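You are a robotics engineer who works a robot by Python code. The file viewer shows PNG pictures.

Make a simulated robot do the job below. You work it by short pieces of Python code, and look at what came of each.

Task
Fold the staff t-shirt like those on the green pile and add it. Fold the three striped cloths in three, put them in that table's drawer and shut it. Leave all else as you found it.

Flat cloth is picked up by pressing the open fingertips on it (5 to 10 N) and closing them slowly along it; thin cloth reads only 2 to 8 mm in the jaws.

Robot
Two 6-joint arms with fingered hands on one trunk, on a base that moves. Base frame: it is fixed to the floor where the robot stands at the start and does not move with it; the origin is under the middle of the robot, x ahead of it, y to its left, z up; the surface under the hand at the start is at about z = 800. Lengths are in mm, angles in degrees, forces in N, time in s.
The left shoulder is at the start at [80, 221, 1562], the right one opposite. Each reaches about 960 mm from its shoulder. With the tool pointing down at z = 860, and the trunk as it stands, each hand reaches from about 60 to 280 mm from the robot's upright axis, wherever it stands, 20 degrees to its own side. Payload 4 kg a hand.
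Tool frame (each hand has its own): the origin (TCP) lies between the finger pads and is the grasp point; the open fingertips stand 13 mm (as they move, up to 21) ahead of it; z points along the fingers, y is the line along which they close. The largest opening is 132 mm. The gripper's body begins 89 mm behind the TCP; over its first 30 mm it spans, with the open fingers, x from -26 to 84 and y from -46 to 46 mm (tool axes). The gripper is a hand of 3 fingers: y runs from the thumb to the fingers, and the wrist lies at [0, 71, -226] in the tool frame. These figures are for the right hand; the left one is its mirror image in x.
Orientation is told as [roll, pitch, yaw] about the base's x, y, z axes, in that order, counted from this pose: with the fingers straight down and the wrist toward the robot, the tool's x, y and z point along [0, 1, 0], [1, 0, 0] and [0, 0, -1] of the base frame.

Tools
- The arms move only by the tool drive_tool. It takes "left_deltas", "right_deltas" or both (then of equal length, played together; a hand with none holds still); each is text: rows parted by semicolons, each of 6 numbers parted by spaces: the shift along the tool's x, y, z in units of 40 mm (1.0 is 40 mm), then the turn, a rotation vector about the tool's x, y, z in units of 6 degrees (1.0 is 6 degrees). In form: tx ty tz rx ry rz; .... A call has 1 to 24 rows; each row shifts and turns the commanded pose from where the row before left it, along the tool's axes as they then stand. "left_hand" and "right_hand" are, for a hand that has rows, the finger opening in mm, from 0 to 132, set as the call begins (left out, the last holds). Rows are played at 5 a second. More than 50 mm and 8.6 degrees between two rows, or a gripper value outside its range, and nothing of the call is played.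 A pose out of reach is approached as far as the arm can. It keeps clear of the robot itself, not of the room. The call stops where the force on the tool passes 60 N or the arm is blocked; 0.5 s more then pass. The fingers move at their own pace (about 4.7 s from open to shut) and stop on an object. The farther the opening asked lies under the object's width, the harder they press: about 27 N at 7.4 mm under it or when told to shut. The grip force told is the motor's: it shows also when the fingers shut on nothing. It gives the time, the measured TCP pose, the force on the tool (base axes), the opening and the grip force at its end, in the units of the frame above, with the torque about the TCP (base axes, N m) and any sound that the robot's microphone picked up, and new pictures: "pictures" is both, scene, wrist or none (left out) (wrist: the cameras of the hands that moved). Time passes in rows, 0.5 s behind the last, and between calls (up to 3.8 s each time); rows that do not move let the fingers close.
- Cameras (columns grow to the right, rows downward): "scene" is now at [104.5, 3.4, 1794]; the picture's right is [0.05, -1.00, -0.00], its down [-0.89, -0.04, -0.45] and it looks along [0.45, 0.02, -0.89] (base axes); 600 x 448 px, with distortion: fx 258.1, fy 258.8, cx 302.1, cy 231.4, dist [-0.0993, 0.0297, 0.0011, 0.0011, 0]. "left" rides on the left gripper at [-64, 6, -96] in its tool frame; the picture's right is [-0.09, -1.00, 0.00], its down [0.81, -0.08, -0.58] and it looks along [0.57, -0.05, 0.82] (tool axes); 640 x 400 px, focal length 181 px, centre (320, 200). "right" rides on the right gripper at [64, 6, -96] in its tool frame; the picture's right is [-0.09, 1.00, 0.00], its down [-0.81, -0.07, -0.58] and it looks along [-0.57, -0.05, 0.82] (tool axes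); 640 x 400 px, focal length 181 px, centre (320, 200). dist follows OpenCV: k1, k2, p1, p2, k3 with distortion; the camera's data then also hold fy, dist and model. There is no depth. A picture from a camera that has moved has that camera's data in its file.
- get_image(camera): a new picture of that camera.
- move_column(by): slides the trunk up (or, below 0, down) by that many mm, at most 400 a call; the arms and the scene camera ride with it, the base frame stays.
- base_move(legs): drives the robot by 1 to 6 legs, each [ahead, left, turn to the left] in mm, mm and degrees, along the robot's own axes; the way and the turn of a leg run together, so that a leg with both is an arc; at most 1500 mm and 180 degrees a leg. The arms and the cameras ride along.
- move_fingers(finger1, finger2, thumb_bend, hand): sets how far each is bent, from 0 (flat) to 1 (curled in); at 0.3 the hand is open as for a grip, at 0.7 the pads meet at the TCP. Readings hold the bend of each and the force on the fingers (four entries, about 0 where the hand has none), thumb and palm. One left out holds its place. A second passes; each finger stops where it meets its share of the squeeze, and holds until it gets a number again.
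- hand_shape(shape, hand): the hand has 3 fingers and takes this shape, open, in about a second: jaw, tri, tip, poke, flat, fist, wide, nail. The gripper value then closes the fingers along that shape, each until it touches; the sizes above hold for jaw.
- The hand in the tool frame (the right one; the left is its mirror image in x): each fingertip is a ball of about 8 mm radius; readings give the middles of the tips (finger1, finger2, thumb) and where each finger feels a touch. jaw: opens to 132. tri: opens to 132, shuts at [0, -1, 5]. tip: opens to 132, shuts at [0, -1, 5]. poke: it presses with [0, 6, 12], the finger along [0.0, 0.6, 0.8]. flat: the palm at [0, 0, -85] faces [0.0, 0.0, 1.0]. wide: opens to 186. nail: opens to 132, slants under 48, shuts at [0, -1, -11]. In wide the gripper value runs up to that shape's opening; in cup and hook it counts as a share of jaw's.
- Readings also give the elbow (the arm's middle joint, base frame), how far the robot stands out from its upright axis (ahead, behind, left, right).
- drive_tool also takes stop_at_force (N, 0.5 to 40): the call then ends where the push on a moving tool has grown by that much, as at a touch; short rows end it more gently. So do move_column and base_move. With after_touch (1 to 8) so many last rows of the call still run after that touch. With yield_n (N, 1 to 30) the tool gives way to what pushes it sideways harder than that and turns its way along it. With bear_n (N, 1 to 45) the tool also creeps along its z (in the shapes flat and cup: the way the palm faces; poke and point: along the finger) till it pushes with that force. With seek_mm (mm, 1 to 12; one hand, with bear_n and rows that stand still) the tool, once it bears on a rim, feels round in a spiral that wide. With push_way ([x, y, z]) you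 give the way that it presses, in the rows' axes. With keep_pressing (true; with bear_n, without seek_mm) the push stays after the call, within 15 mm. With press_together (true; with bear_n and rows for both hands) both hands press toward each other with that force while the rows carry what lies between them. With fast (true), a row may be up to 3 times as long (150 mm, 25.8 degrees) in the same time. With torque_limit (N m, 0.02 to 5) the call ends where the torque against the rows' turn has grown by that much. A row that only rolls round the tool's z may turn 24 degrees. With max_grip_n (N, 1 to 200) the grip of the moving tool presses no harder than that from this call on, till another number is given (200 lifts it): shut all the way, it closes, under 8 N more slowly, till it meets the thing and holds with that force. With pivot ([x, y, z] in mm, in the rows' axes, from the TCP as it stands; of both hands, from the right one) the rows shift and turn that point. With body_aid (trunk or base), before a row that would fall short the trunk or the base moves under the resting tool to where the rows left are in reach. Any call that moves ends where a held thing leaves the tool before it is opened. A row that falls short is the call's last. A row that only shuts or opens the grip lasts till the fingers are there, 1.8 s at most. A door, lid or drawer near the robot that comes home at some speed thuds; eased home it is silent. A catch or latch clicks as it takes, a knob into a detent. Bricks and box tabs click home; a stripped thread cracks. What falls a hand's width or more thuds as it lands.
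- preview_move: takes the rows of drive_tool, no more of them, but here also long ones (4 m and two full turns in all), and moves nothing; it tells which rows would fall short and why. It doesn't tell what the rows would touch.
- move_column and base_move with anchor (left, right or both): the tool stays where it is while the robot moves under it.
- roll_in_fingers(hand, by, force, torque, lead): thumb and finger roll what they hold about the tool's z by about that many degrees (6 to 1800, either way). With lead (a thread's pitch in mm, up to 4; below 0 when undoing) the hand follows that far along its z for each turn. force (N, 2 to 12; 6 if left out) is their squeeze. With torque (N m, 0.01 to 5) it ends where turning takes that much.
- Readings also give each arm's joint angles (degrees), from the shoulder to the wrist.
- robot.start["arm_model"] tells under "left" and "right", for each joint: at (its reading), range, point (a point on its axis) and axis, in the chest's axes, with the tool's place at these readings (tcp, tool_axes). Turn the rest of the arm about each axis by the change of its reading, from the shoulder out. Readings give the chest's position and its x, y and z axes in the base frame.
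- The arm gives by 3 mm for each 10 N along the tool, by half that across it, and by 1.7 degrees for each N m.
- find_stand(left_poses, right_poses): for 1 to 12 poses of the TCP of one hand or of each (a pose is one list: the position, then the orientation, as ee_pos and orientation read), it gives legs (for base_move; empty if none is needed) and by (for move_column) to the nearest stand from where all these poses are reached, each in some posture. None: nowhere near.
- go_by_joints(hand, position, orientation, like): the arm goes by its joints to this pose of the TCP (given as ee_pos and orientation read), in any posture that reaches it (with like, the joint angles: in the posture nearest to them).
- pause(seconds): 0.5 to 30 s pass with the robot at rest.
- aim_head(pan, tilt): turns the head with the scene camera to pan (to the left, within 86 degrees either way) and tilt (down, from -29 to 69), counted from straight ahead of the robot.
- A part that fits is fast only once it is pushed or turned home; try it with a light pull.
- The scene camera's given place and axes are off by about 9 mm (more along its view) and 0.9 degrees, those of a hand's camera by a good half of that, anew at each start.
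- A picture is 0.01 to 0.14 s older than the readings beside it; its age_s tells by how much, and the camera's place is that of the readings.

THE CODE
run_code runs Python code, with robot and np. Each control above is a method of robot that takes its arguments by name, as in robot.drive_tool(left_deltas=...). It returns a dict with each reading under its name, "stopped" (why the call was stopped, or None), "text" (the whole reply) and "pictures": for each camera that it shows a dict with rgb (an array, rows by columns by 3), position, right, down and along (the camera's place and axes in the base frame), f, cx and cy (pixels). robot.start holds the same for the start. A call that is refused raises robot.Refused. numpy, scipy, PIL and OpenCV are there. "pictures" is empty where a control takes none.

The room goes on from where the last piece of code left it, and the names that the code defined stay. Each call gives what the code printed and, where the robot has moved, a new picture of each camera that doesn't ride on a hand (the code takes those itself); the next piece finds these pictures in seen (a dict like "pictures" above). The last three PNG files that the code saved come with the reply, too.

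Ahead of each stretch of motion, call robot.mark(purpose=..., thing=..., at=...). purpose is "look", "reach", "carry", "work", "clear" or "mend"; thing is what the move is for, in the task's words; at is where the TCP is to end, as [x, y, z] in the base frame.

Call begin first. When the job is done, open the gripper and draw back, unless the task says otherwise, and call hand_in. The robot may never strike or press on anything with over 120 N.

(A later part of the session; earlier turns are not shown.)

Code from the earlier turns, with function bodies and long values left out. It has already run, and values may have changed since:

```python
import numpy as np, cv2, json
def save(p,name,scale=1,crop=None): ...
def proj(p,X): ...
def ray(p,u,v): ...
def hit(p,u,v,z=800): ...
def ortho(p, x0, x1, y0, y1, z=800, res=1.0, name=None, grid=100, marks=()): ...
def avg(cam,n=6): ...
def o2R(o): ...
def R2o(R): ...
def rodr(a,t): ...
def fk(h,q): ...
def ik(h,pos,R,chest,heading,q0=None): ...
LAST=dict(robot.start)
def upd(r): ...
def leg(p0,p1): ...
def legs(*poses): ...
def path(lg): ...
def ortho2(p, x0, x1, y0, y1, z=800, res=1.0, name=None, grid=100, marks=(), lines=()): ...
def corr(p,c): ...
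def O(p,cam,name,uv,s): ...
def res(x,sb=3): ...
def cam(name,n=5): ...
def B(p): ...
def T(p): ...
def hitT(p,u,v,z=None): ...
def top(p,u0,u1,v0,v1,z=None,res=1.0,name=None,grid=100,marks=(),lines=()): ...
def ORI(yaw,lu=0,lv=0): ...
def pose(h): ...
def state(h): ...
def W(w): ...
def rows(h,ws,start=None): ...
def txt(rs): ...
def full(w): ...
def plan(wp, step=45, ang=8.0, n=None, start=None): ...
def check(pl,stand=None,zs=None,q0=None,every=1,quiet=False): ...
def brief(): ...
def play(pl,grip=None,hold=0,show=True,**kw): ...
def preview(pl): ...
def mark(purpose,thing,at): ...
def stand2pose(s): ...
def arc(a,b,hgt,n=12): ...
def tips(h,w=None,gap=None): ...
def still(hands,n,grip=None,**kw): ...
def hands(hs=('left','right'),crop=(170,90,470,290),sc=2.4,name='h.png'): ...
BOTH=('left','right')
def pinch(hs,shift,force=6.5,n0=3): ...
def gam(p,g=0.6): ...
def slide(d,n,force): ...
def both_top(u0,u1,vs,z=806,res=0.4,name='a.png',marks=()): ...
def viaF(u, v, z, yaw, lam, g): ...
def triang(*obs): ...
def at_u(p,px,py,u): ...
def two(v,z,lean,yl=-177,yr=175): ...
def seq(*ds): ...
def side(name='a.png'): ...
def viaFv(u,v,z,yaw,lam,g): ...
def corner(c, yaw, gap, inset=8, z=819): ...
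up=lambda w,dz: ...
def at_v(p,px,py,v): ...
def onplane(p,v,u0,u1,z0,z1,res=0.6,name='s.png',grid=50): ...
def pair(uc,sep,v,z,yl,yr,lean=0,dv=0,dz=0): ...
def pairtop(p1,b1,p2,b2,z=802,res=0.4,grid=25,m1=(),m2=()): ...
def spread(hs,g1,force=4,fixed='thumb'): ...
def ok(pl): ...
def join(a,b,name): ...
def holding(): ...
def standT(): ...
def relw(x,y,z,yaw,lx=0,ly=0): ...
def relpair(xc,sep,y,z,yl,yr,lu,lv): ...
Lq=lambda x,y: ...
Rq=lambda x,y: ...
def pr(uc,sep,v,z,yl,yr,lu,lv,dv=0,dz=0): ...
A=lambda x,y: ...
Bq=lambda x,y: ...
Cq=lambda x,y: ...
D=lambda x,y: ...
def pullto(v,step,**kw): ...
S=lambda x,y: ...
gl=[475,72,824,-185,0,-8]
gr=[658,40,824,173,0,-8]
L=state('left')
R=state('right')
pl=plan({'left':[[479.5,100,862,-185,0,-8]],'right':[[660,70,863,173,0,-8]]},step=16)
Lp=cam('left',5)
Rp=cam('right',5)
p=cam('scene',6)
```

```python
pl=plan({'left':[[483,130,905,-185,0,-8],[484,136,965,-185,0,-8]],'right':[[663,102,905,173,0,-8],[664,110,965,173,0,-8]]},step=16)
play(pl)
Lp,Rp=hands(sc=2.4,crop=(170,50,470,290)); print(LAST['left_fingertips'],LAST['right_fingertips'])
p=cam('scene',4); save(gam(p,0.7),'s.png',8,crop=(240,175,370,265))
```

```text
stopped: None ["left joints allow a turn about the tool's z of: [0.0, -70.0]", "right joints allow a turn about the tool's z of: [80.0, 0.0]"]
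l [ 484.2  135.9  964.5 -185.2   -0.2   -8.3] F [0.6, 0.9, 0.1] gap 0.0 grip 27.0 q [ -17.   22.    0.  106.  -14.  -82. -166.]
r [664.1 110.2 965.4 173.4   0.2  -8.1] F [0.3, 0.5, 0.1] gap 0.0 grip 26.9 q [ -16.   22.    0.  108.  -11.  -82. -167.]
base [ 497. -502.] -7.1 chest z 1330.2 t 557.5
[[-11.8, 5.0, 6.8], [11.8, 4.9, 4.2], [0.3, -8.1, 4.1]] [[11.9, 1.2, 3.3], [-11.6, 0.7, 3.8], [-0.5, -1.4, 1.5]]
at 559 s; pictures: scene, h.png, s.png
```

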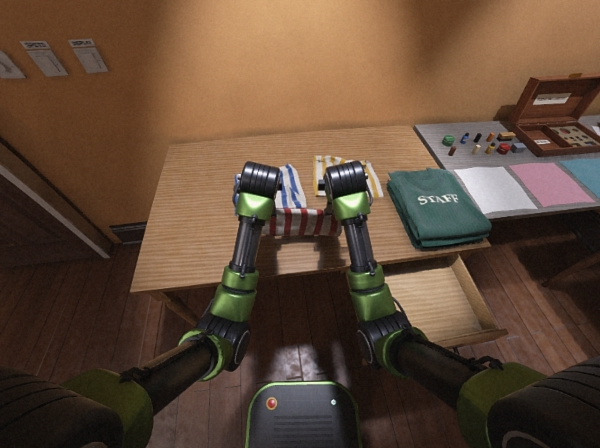

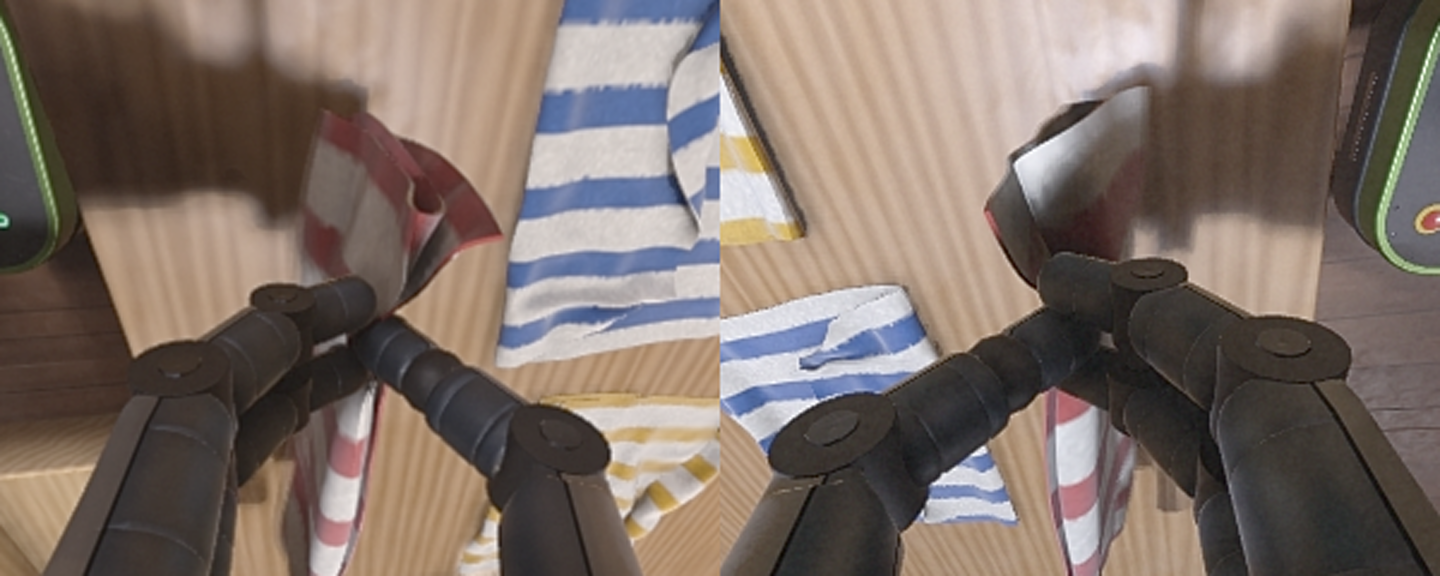

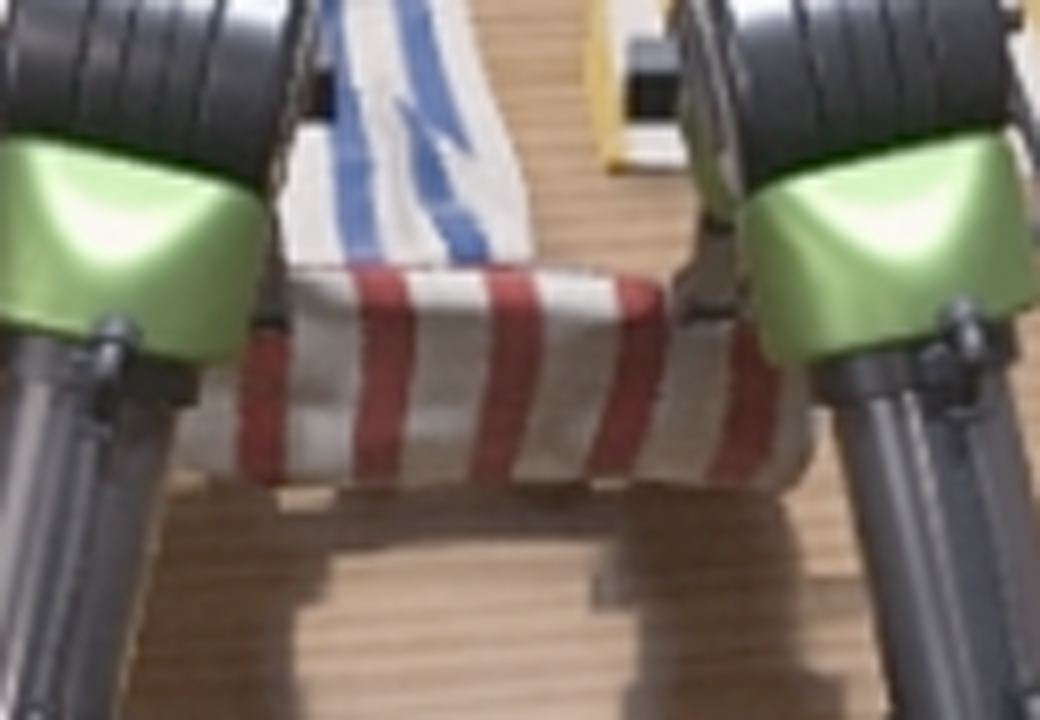

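```python
st=(928,-712,0)
mark('carry','red striped cloth',[1018,-82,965])
r=upd(robot.base_move(legs=legs(stand2pose(st)))); print(r['stopped']); brief(); print(LAST['left_fingertips'],LAST['right_fingertips'])
Lp,Rp=hands(crop=(0,0,640,400),sc=1.2)
p=cam('scene',4); save(gam(p,0.6),'s.png',5,crop=(200,160,410,320))
```

```text
None
l [ 855.3  -82.2  965.4 -178.4    1.2   -8.2] F [1.0, 0.1, -0.5] gap 0.0 grip 27.2 q [ -17.   22.    0.  106.  -15.  -82. -166.]
r [1037.3  -86.5  965.3  180.2    1.    -7.9] F [-0.3, 0.0, 0.4] gap 0.0 grip 27.0 q [ -16.   22.    0.  107.  -11.  -82. -167.]
base [ 943. -719.] -0.3 chest z 1330.2 t 561.5
[[-11.8, 5.0, 6.8], [11.8, 4.9, 4.2], [0.3, -8.1, 4.1]] [[11.9, 1.2, 3.3], [-11.6, 0.7, 3.8], [-0.5, -1.4, 1.5]]
at 562 s; pictures: scene, h.png, s.png
```

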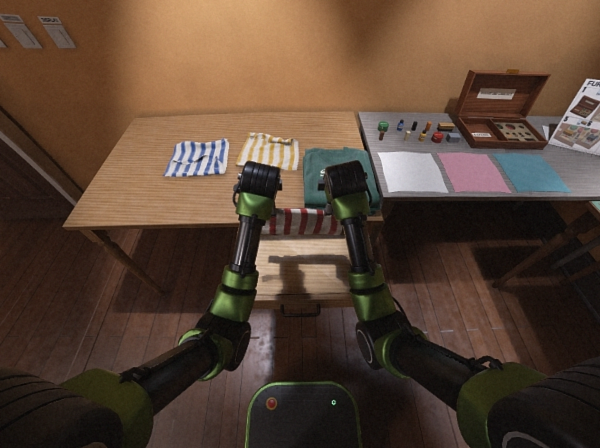

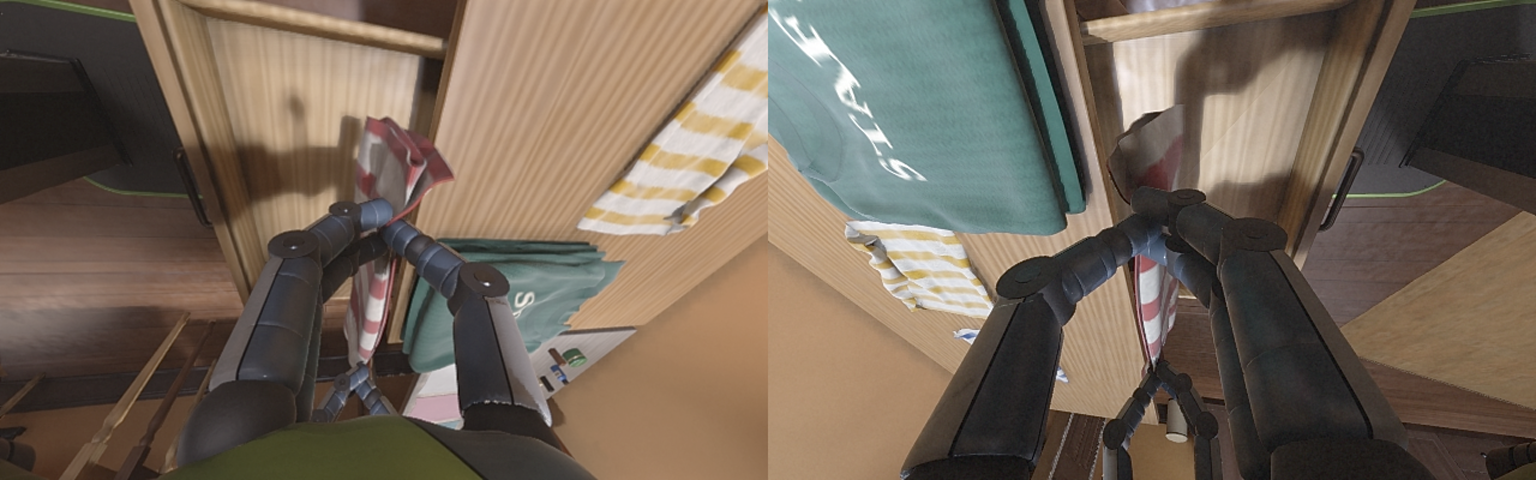

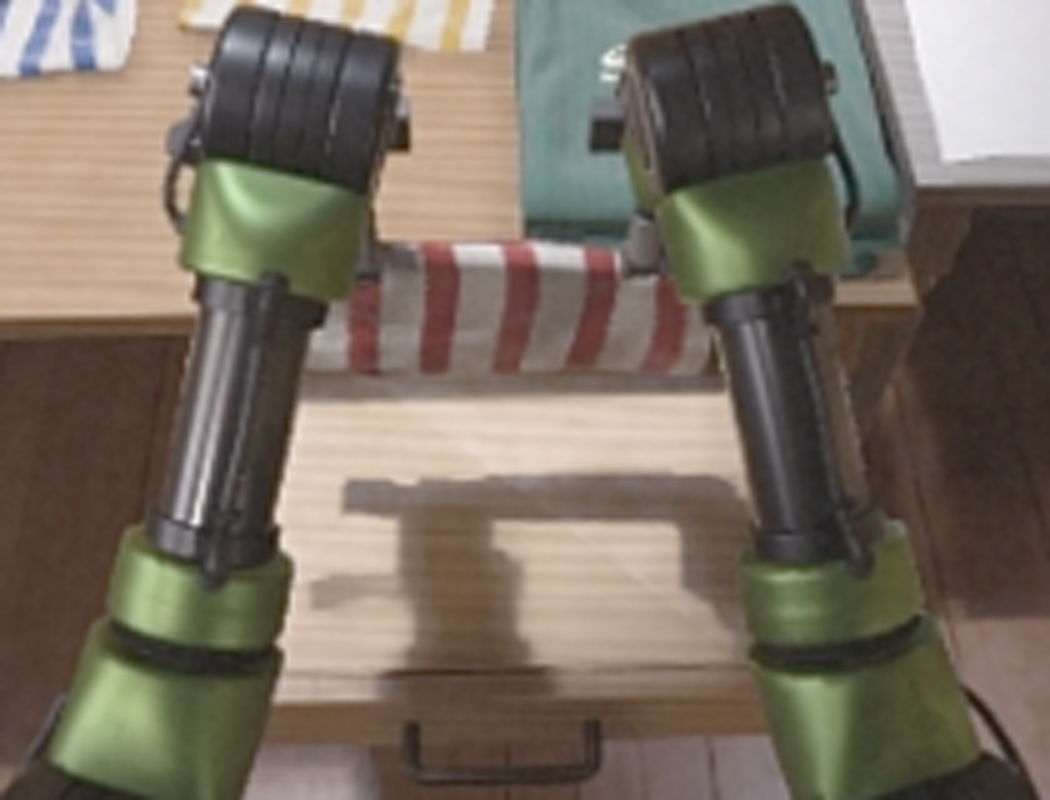

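```python
Lp=cam('left',5);Rp=cam('right',5);p=cam('scene',6)
pairtop(Lp,(700,950,-320,40),Rp,(930,1180,-320,40),z=696,res=0.36)
save(gam(Lp,0.55),'l.png',4,crop=(130,0,420,240)); save(gam(Rp,0.55),'r.png',4,crop=(230,0,520,240))
for x in (365,510,660): print(at_v(p,200+x/5,160+373/5,-88).round())
```

```text
[852. -88. 837.]
[952. -88. 834.]
[1056.  -88.  830.]
at 562 s; pictures: a.png, l.png, r.png
```

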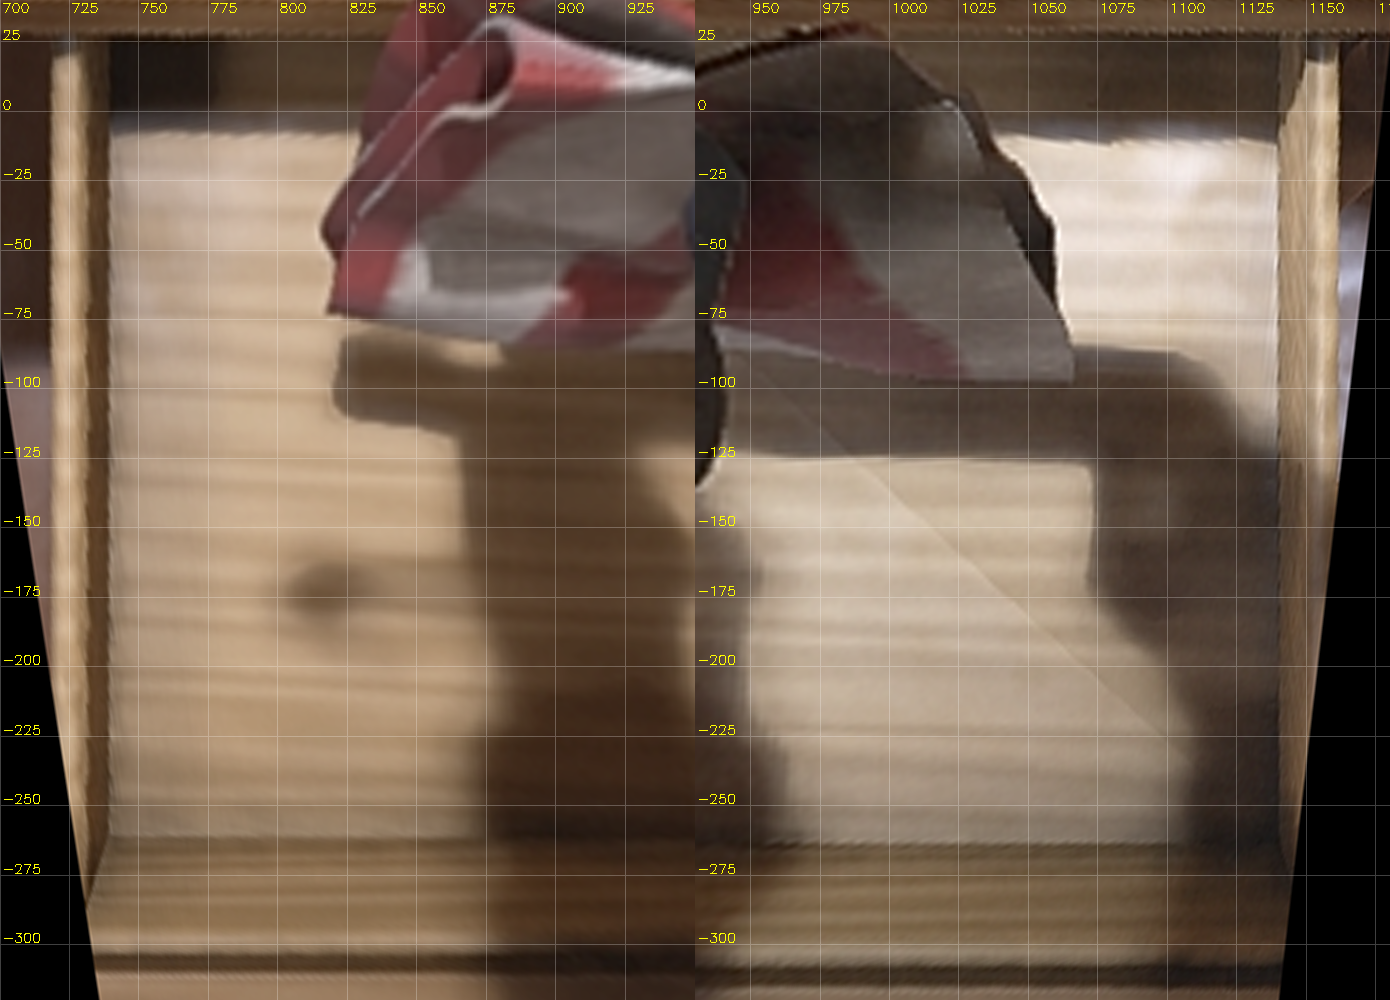

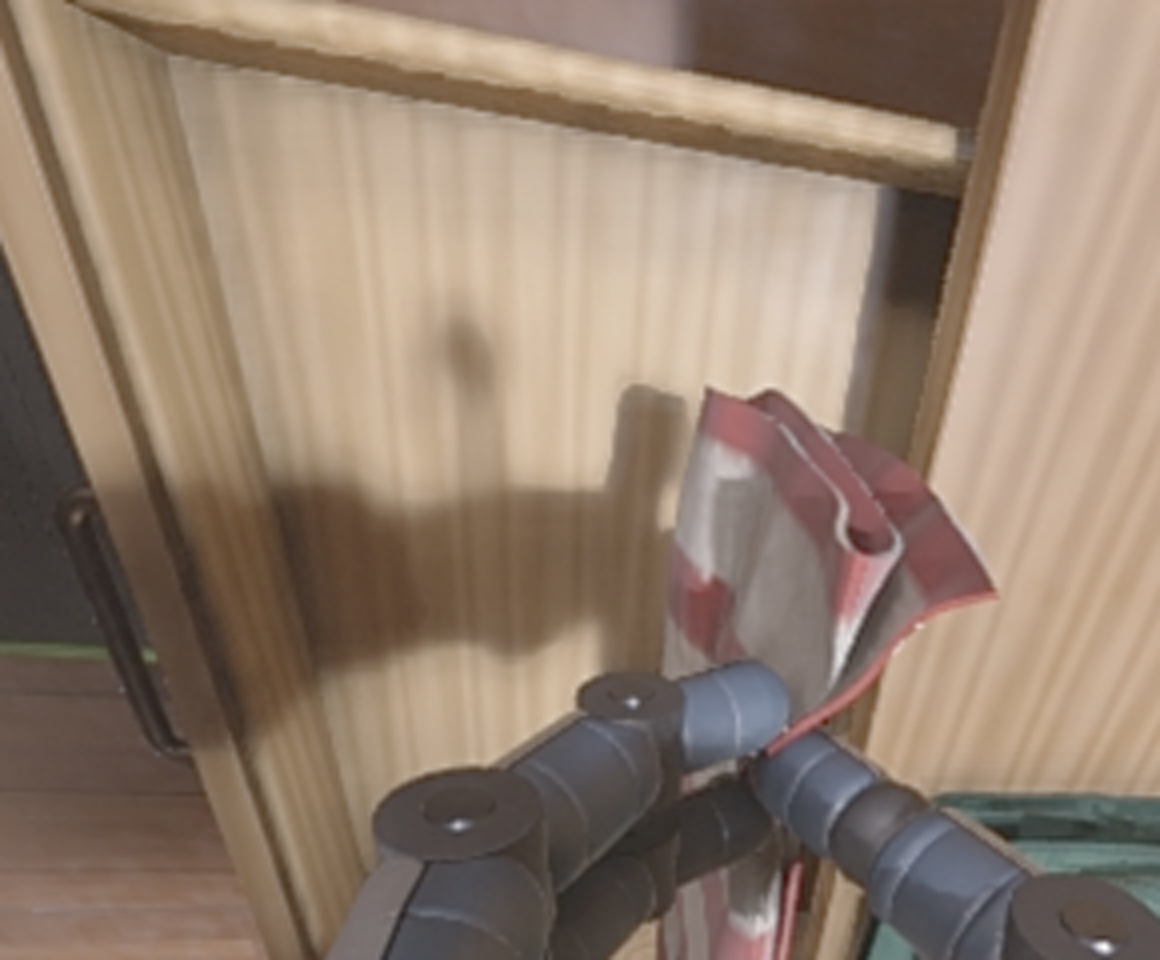

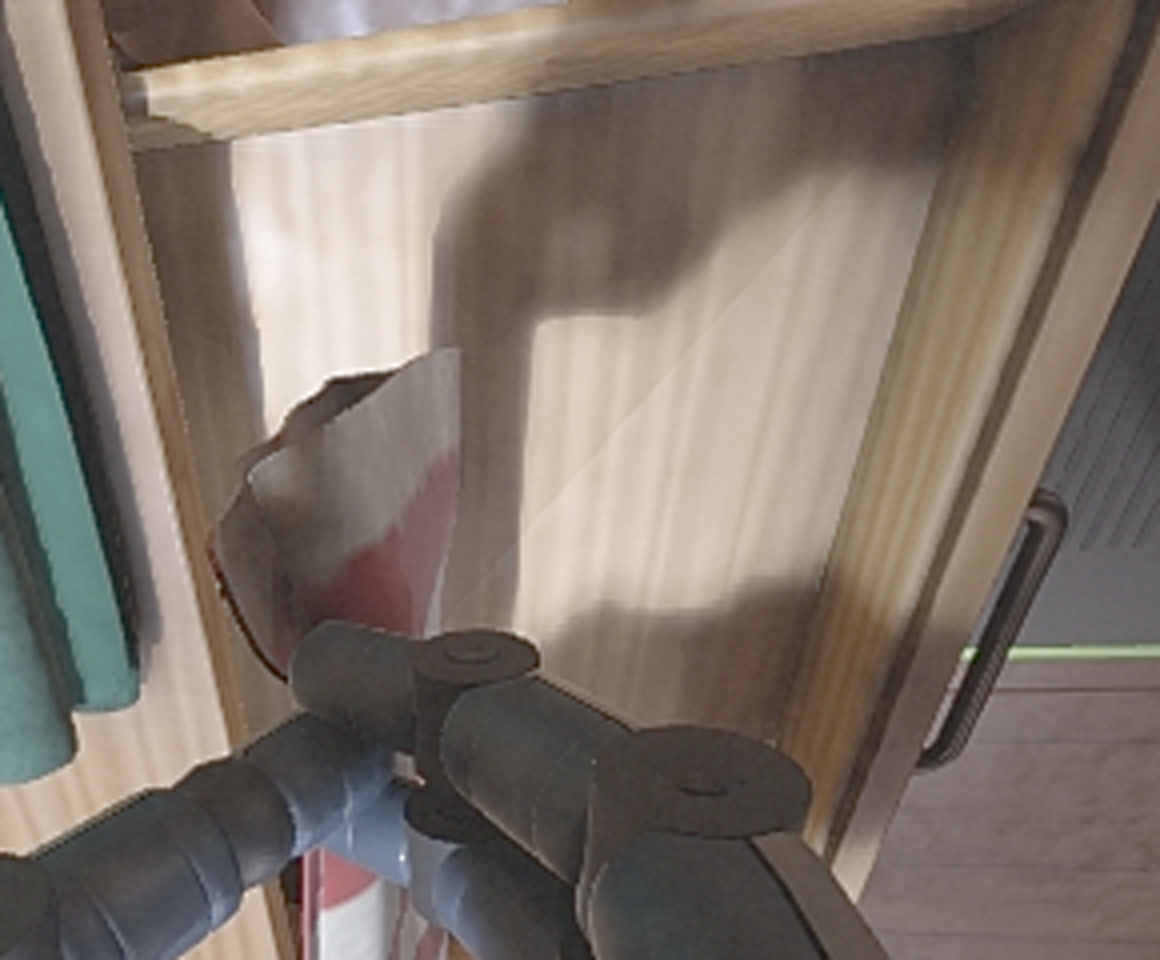

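```python
def pr2(uc,sep,v,z,yl,yr,lv,dv=0,dz=0): return pr(uc,sep,v,z,yl,yr,0,lv,dv,dz)
pl=plan(seq(pr2(943,181,-46,880,-178,179,-20),pr2(942,181,-28,828,-178,178,-27),pr2(942,181,-78,777,-177,177,-34),pr2(942,181,-130,736,-176,176,-40)),step=18,ang=5)
check(pl,every=2); print(ok(pl))
```

```text
l [ 855.  -75.  950. -178.    1.  -10.] [ -16.   21.    0.  104.  -15.  -77. -165.] e0 elbow [ 773. -474.  994.]
l [ 854.  -62.  920. -178.    0.  -15.] [ -16.   18.    0.  101.  -16.  -67. -163.] e0 elbow [ 768. -491.  986.]
l [ 853.  -49.  889. -178.    0.  -19.] [ -16.   15.    0.   98.  -18.  -57. -160.] e0 elbow [ 763. -505.  980.]
l [ 852.  -36.  857. -178.    0.  -23.] [ -16.   14.    0.   93.  -22.  -47. -156.] e0 elbow [ 760. -515.  976.]
l [ 852.  -28.  825. -178.    0.  -27.] [ -16.   12.    0.   87.  -28.  -37. -149.] e0 elbow [ 757. -525.  972.]
l [ 852.  -49.  799. -178.    0.  -31.] [ -17.    7.    0.   87.  -38.  -31. -139.] e0 elbow [ 751. -554.  964.]
l [ 852.  -77.  778. -177.    0.  -34.] [ -19.    3.    0.   88.  -49.  -27. -126.] e0 elbow [ 743. -585.  958.]
l [ 852. -103.  756. -177.    0.  -37.] [ -21.   -2.    0.   88.  -67.  -25. -108.] e0 elbow [ 734. -611.  955.]
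l [ 852. -130.  736. -176.    0.  -40.] [-23.  -5.   0.  86. -85. -26. -88.] e0 elbow [ 726. -634.  954.]
left worst 0.0 maxdq 10 elbow zmin 954
r [1036.  -78.  950.  180.    1.  -10.] [ -16.   21.    0.  104.  -12.  -76. -166.] e0 elbow [1121. -477.  993.]
r [1035.  -63.  920.  180.    0.  -14.] [ -16.   18.    0.  101.  -14.  -67. -164.] e0 elbow [1124. -492.  986.]
r [1034.  -50.  889.  179.    0.  -19.] [ -17.   16.    0.   97.  -18.  -57. -161.] e0 elbow [1127. -505.  981.]
r [1033.  -36.  857.  179.    0.  -23.] [ -17.   14.    0.   92.  -22.  -47. -156.] e0 elbow [1129. -514.  977.]
r [1032.  -28.  825.  178.    0.  -27.] [ -17.   13.    0.   86.  -29.  -37. -147.] e0 elbow [1131. -524.  974.]
r [1032.  -49.  799.  177.    0.  -31.] [ -19.    8.    0.   87.  -39.  -31. -137.] e0 elbow [1138. -553.  965.]
r [1032.  -77.  778.  177.    0.  -34.] [ -20.    3.    0.   88.  -51.  -28. -125.] e0 elbow [1146. -583.  959.]
r [1032. -103.  756.  177.    0.  -37.] [ -22.   -1.    0.   87.  -67.  -26. -107.] e0 elbow [1154. -609.  955.]
r [1032. -130.  736.  176.    0.  -40.] [-24.  -5.   0.  86. -85. -26. -88.] e0 elbow [1163. -632.  954.]
right worst 0.0 maxdq 10 elbow zmin 954
True
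at 562 s; pictures: scene
```

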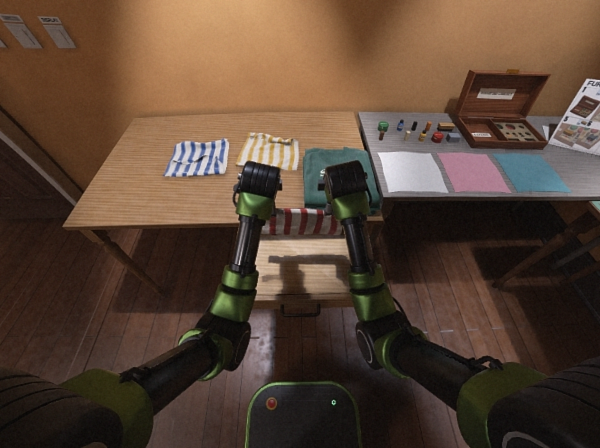

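```python
pl=plan(seq(pr2(943,181,-50,880,-178,179,-20),pr2(942,181,-32,828,-178,178,-27),pr2(942,181,-82,777,-177,177,-34),pr2(942,181,-134,736,-176,176,-40)),step=17,ang=5)
mark('carry','red striped cloth',pl['right'][-1])
play(pl)
Lp,Rp=hands(sc=2.4,crop=(170,20,470,290))
p=cam('scene',4); top(p,700,1180,-320,40,z=705,res=0.45,name='s.png',grid=50)
```

```text
stopped: None ["left joints allow a turn about the tool's z of: [20.0, -320.0]", "right joints allow a turn about the tool's z of: [320.0, -20.0]"]
l [ 849.7 -133.8  735.7 -175.9    0.1  -39.9] F [1.2, 1.2, 1.2] gap 0.0 grip 27.0 q [-24.  -6.   0.  88. -85. -26. -88.]
r [1030.4 -133.7  736.3  176.1    0.3  -40.1] F [1.2, 0.6, 1.0] gap 0.0 grip 26.6 q [-24.  -6.   0.  87. -85. -26. -88.]
base [ 942. -719.] -0.4 chest z 1330.2 t 566.9
at 567 s; pictures: scene, h.png, s.png
```

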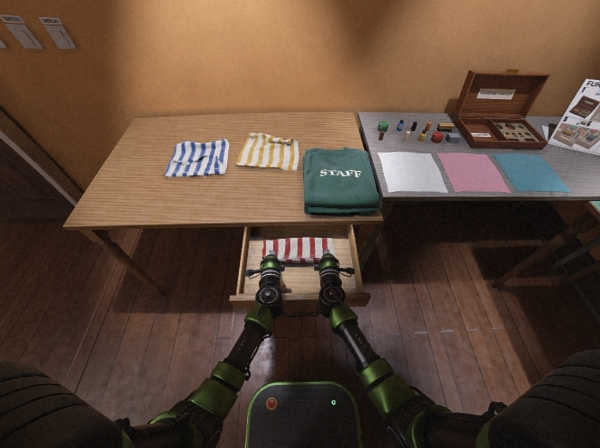

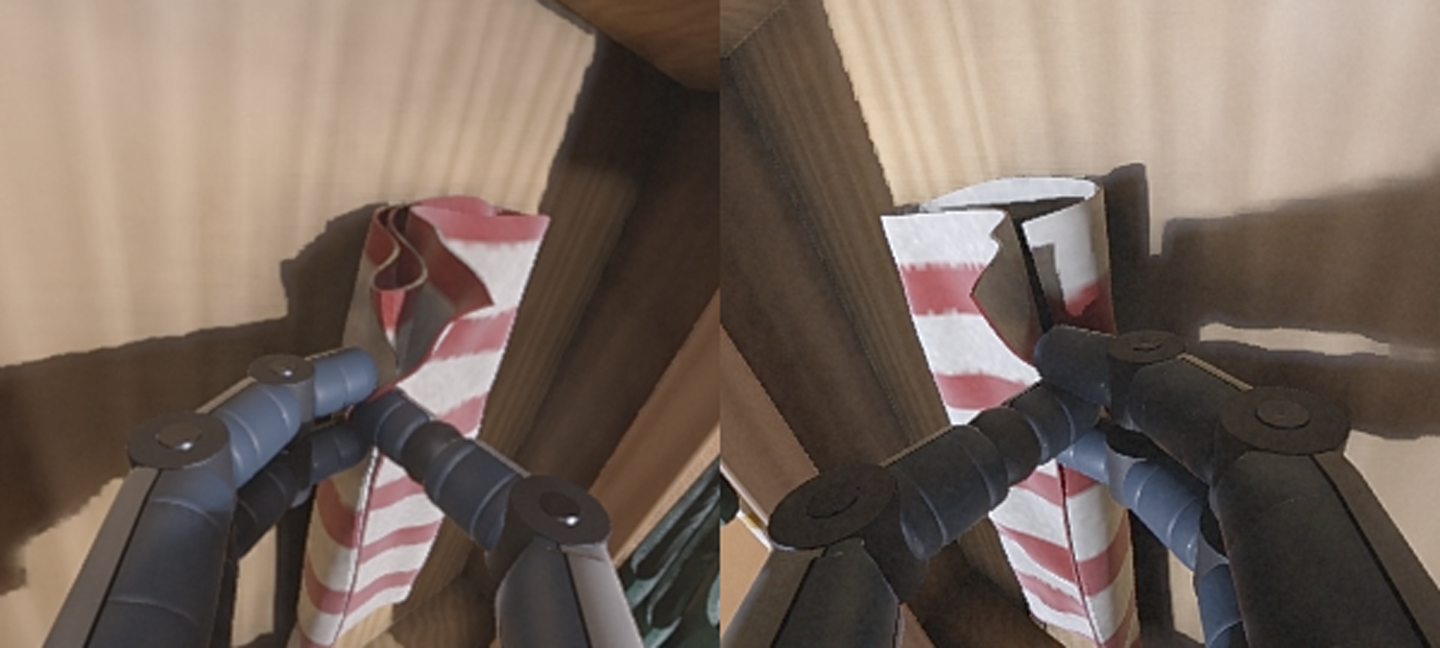

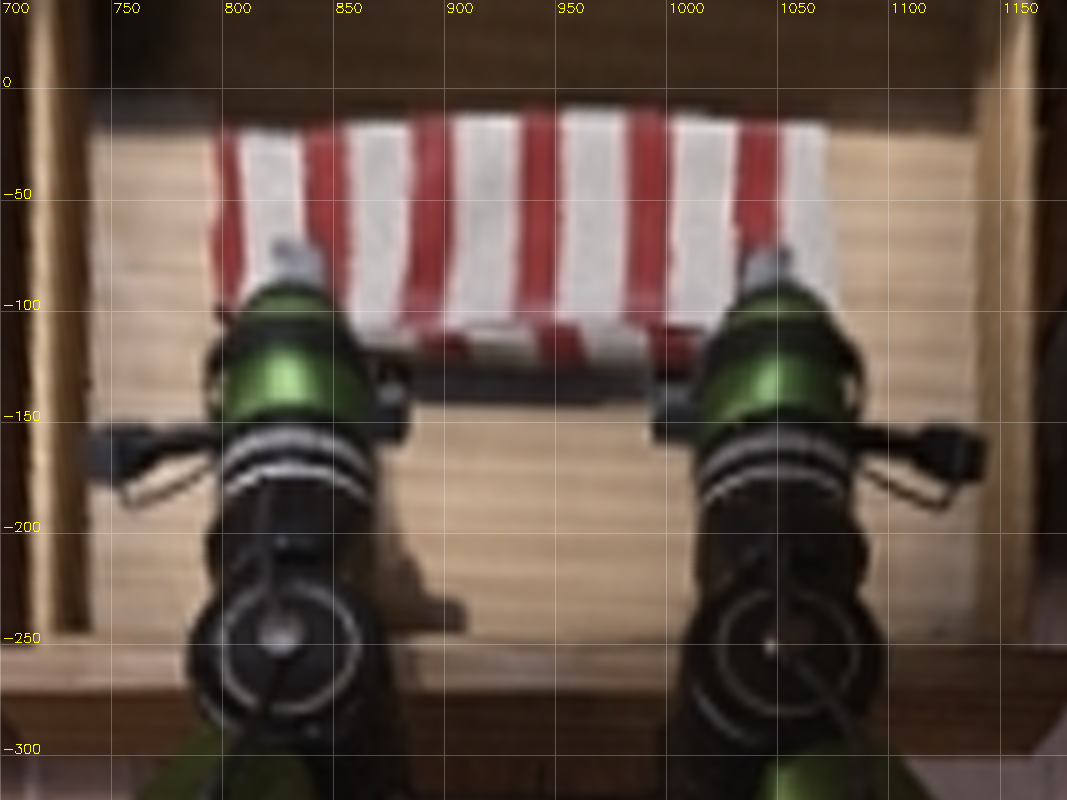

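```python
play(plan(seq(pr2(941,181,-149,728,-176,176,-42)),step=10),show=False)
mark('clear','red striped cloth',[1031,-190,770])
still(BOTH,5,grip=28); brief()
Lp,Rp=hands(sc=2.4,crop=(170,20,470,290))
p=cam('scene',4); top(p,700,1180,-320,40,z=705,res=0.45,name='s.png',grid=50)
```

```text
stopped: None ["left joints allow a turn about the tool's z of: [150.0, -360.0]", "right joints allow a turn about the tool's z of: [320.0, -30.0]"]
stopped: None ['left_mean force: [0.27, 0.48, 0.96]', 'right_mean force: [1.17, -0.16, 1.26]']
l [ 850.8 -148.9  728.  -176.3   -0.3  -42.2] F [0.0, 0.5, 1.1] gap 29.5 grip 0.0 q [-25.  -8.   0.  87. -95. -28. -77.]
r [1031.9 -148.9  728.3  175.7   -0.5  -41.9] F [1.4, -0.3, 1.3] gap 27.8 grip 0.0 q [-26.  -8.   0.  86. -94. -28. -79.]
base [ 942. -719.] -0.4 chest z 1330.2 t 569.6
at 570 s; pictures: scene, h.png, s.png
```

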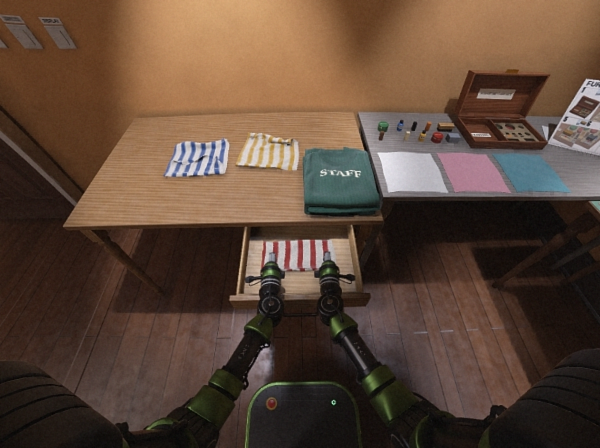

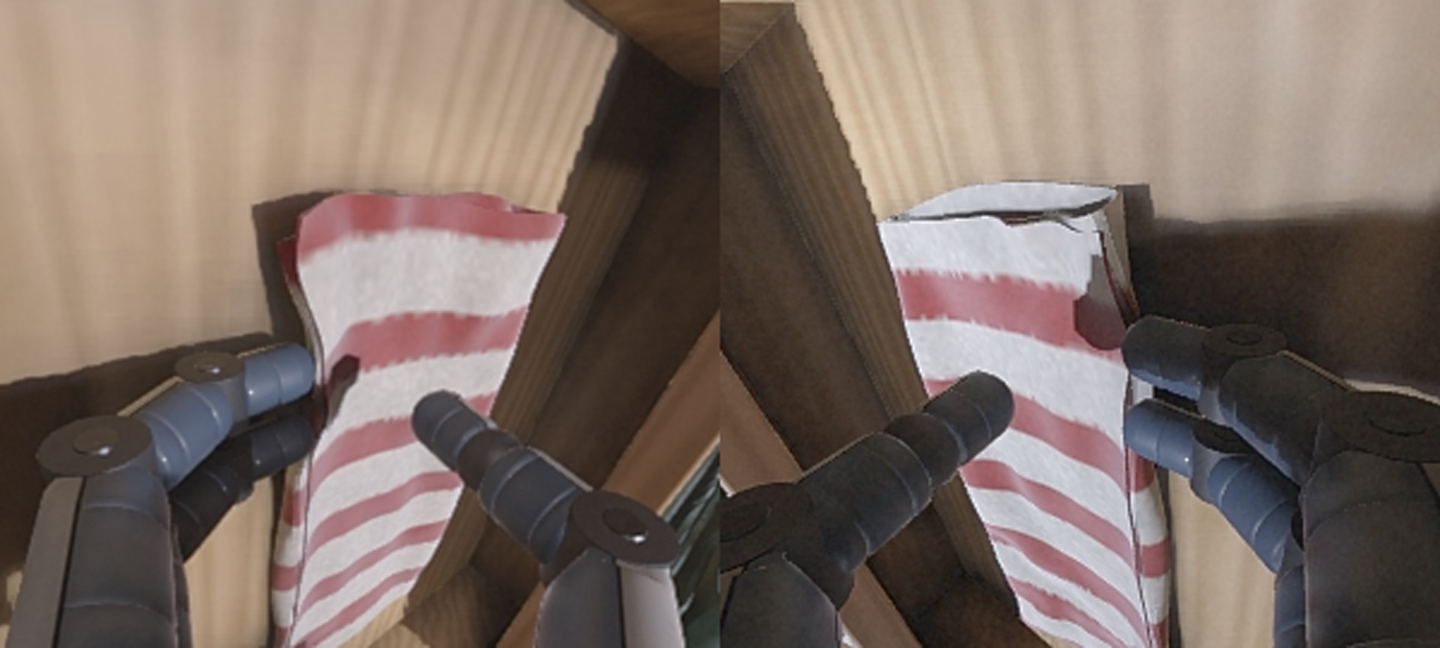

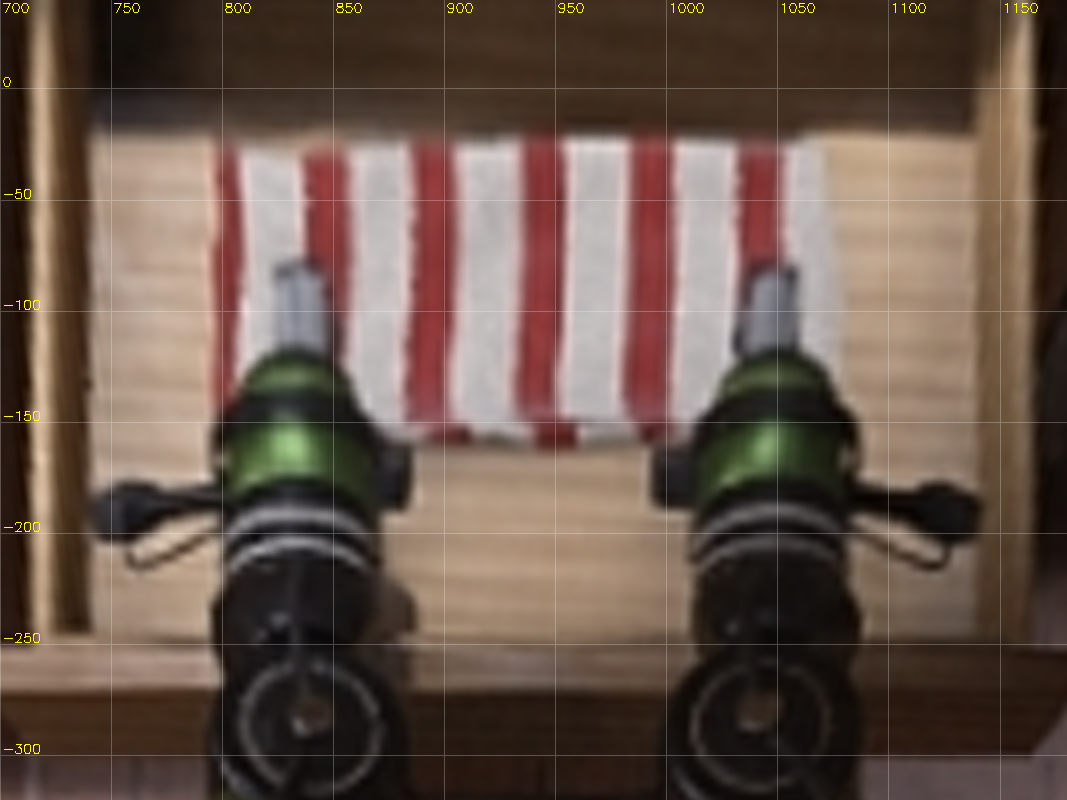

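```python
pl=plan(seq(pr2(941,182,-166,742,-176,176,-41),pr2(941,186,-165,800,-177,177,-30),pr2(942,196,-135,900,-179,179,-8)),step=30,ang=7)
check(pl,quiet=True)
if ok(pl):
    play(pl,grip={'left':30,'right':30})
    p=cam('scene',4); top(p,700,1180,-320,40,z=705,res=0.45,name='b.png',grid=50)
    st=(482,-335,0)
    mark('reach','blue striped cloth',[580,250,900])
    r=upd(robot.base_move(legs=legs(stand2pose(st)))); print(r['stopped']); brief()
    Lp,Rp=hands(crop=(0,0,640,400),sc=1.2)
    pairtop(Lp,(310,490,210,420),Rp,(470,650,210,420),z=806,res=0.25)
```

```text
left worst 0.0 maxdq 24 elbow zmin 954
right worst 0.0 maxdq 24 elbow zmin 954
stopped: None ["left joints allow a turn about the tool's z of: [0.0, -80.0]", "right joints allow a turn about the tool's z of: [80.0, 0.0]"]
l [ 844.1 -134.   899.2 -178.5   -0.1   -7.7] F [-0.2, 0.3, 0.6] gap 30.7 grip 0.1 q [ -17.   10.    0.  111.  -14.  -76. -163.]
r [1039.9 -133.8  899.   179.     0.1   -7.9] F [0.3, 0.0, 0.5] gap 29.8 grip 0.1 q [ -17.   10.    0.  111.  -14.  -75. -164.]
base [ 942. -719.] -0.4 chest z 1330.2 t 572.5
None
l [ 393.1  242.3  899.2 -177.8   -0.    -7.7] F [0.2, -0.1, -0.3] gap 30.7 grip 0.1 q [ -17.   10.    0.  111.  -14.  -76. -163.]
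r [589.1 245.  898.7 179.7   0.2  -7.9] F [0.8, -0.2, 0.2] gap 29.8 grip 0.0 q [ -17.   11.    0.  111.  -14.  -75. -164.]
base [ 499. -337.] 0.5 chest z 1330.2 t 576.2
at 576 s; pictures: scene, b.png, h.png, a.png
```

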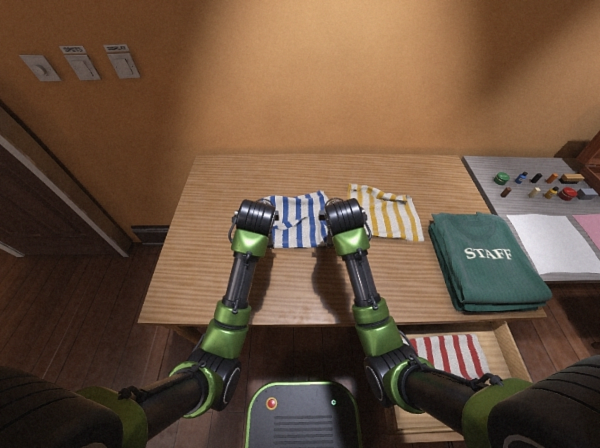

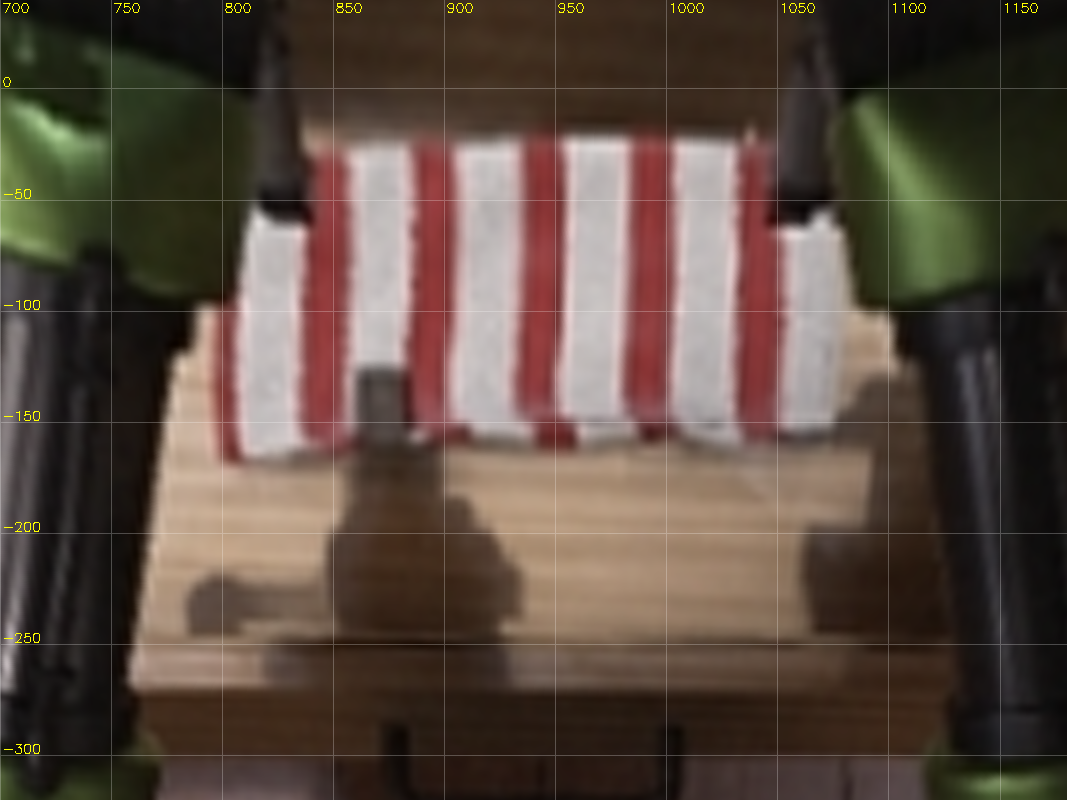

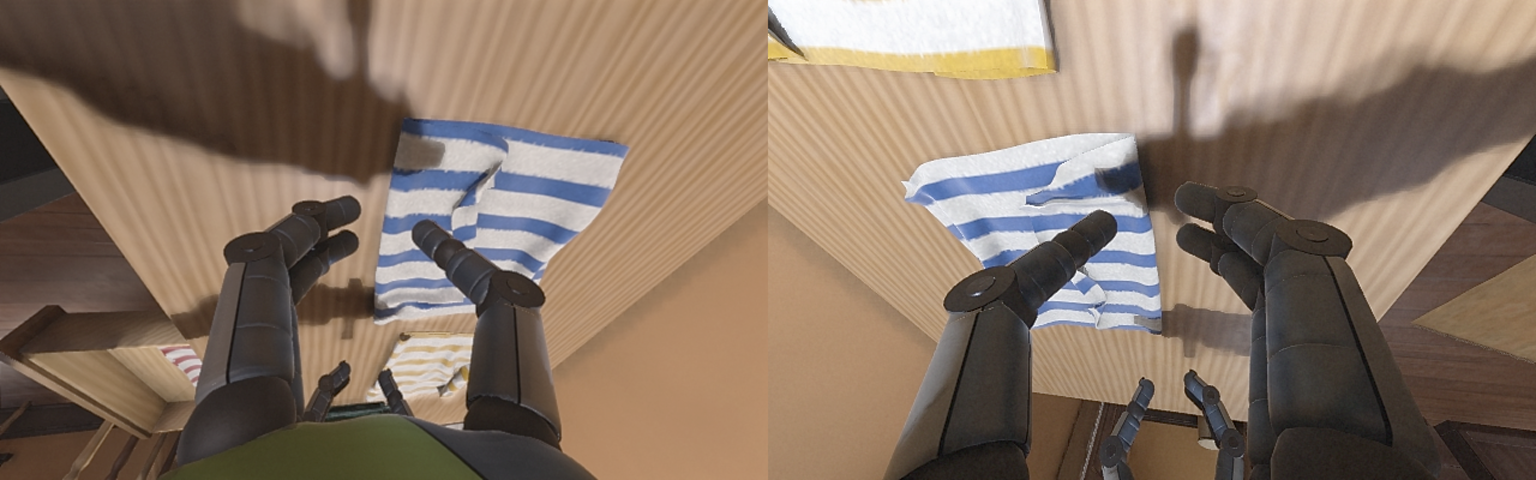

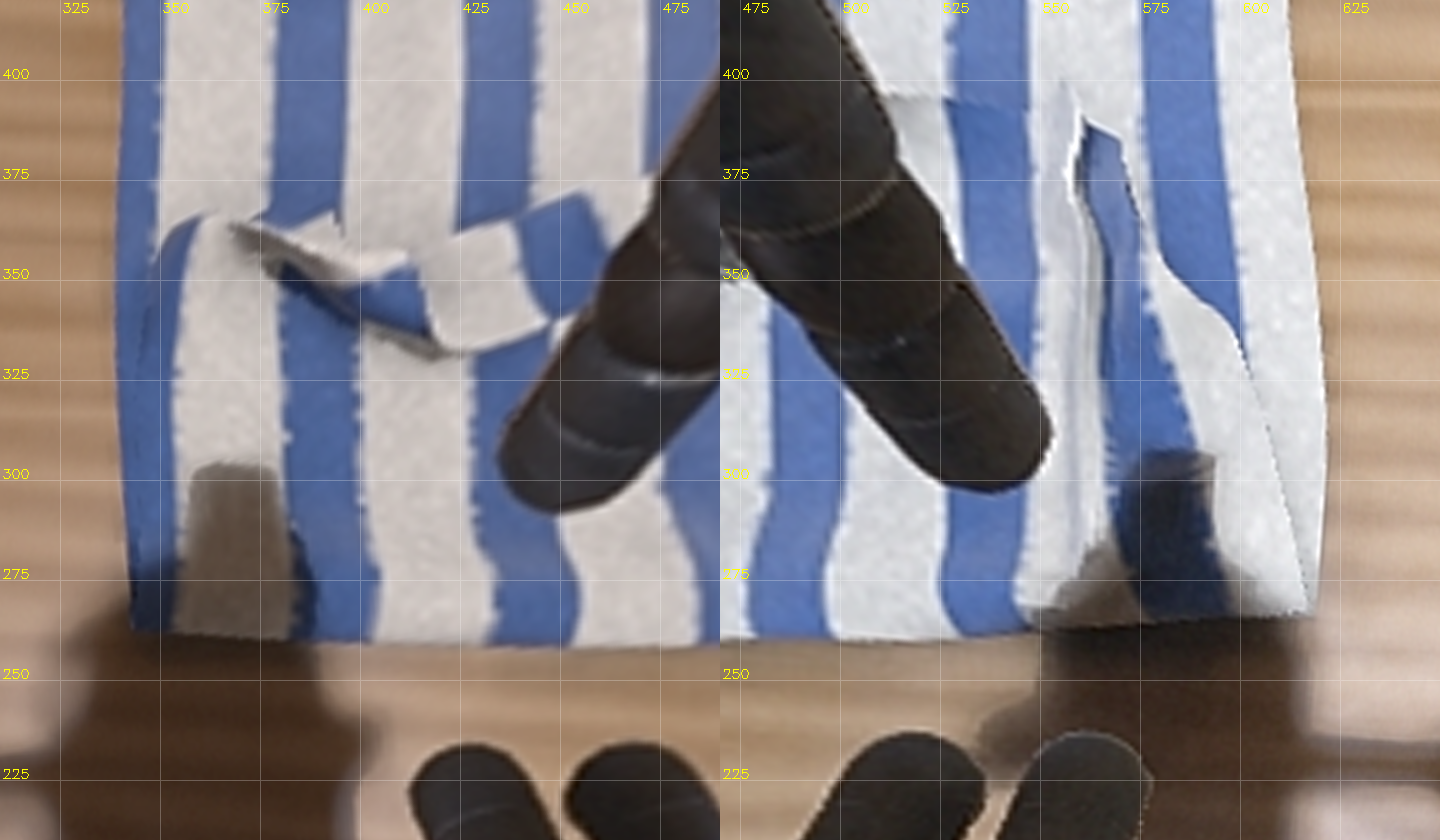

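```python
gl=[378,273.5,821,-180,0,-3]; gr=[586,276.5,821,181,0,-3]
pl=plan({'left':[[380,268,858,-179,0,-4],gl],'right':[[586,271,858,181,0,-4],gr]},step=22)
check(pl,quiet=True); print(tips('left',gl,32).round(1),tips('right',gr,32).round(1))
if ok(pl):
    mark('reach','blue striped cloth',gr)
    play(pl,grip={'left':32,'right':32})
    Lp,Rp=hands(sc=2.4,name='a.png')
    mark('work','blue striped cloth',[586,290,817])
    pinch(BOTH,{'left':-12,'right':-12},force=6,n0=5)
    Lp,Rp=hands(sc=2.4)
```

```text
left worst 0.0 maxdq 5 elbow zmin 972
right worst 0.0 maxdq 5 elbow zmin 973
[[390.  249.8 815.1]
 [366.  249.8 815.1]
 [378.  298.2 818.6]] [[598.4 253.  815.1]
 [574.4 252.6 815. ]
 [585.6 301.2 818.6]]
stopped: None ["left joints allow a turn about the tool's z of: [0.0, -100.0]", "right joints allow a turn about the tool's z of: [100.0, 0.0]"]
l [ 378.1  272.3  821.8 -180.1   -0.2   -3.2] F [0.5, 0.3, 0.3] gap 32.4 grip 0.0 q [ -13.   13.    0.   95.   -9.  -66. -167.]
r [586.2 275.8 822.4 181.1   0.2  -3.1] F [0.9, 0.0, 0.3] gap 31.4 grip 0.1 q [ -16.   14.    0.   94.  -11.  -66. -164.]
base [ 498. -337.] 0.5 chest z 1330.2 t 578.6
stopped: None ['left_mean force: [-0.16, -0.11, 1.61]', 'left_touch: [[-12.2, 22.7, 13.4], [10.9, 22.6, 13.8], -]', 'right_mean force: [0.8, 0.0, 1.46]', 'right_touch: [[12.2, 23.8, 13.7], [-11.3, 22.7, 13.4], -]']
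None
l [ 378.2  285.5  815.8 -180.1   -0.3   -3.4] F [1.3, -0.1, 6.1] gap 0.0 grip 27.0 q [ -13.   15.    0.   92.   -9.  -64. -167.]
r [584.9 288.1 815.3 181.1   0.3  -3.2] F [-2.3, 0.5, 4.3] gap 0.0 grip 26.6 q [ -15.   16.    0.   90.  -11.  -64. -164.]
base [ 498. -337.] 0.5 chest z 1330.2 t 582.1
[[-11.8, 4.2, 6.2], [11.6, 4.3, 5.9], [-0.9, -7.7, 4.5]]
[[12.4, 5.3, 6.1], [-12.0, 5.3, 6.0], [0.5, -9.9, 4.4]]
at 582 s; pictures: scene, a.png, h.png
```

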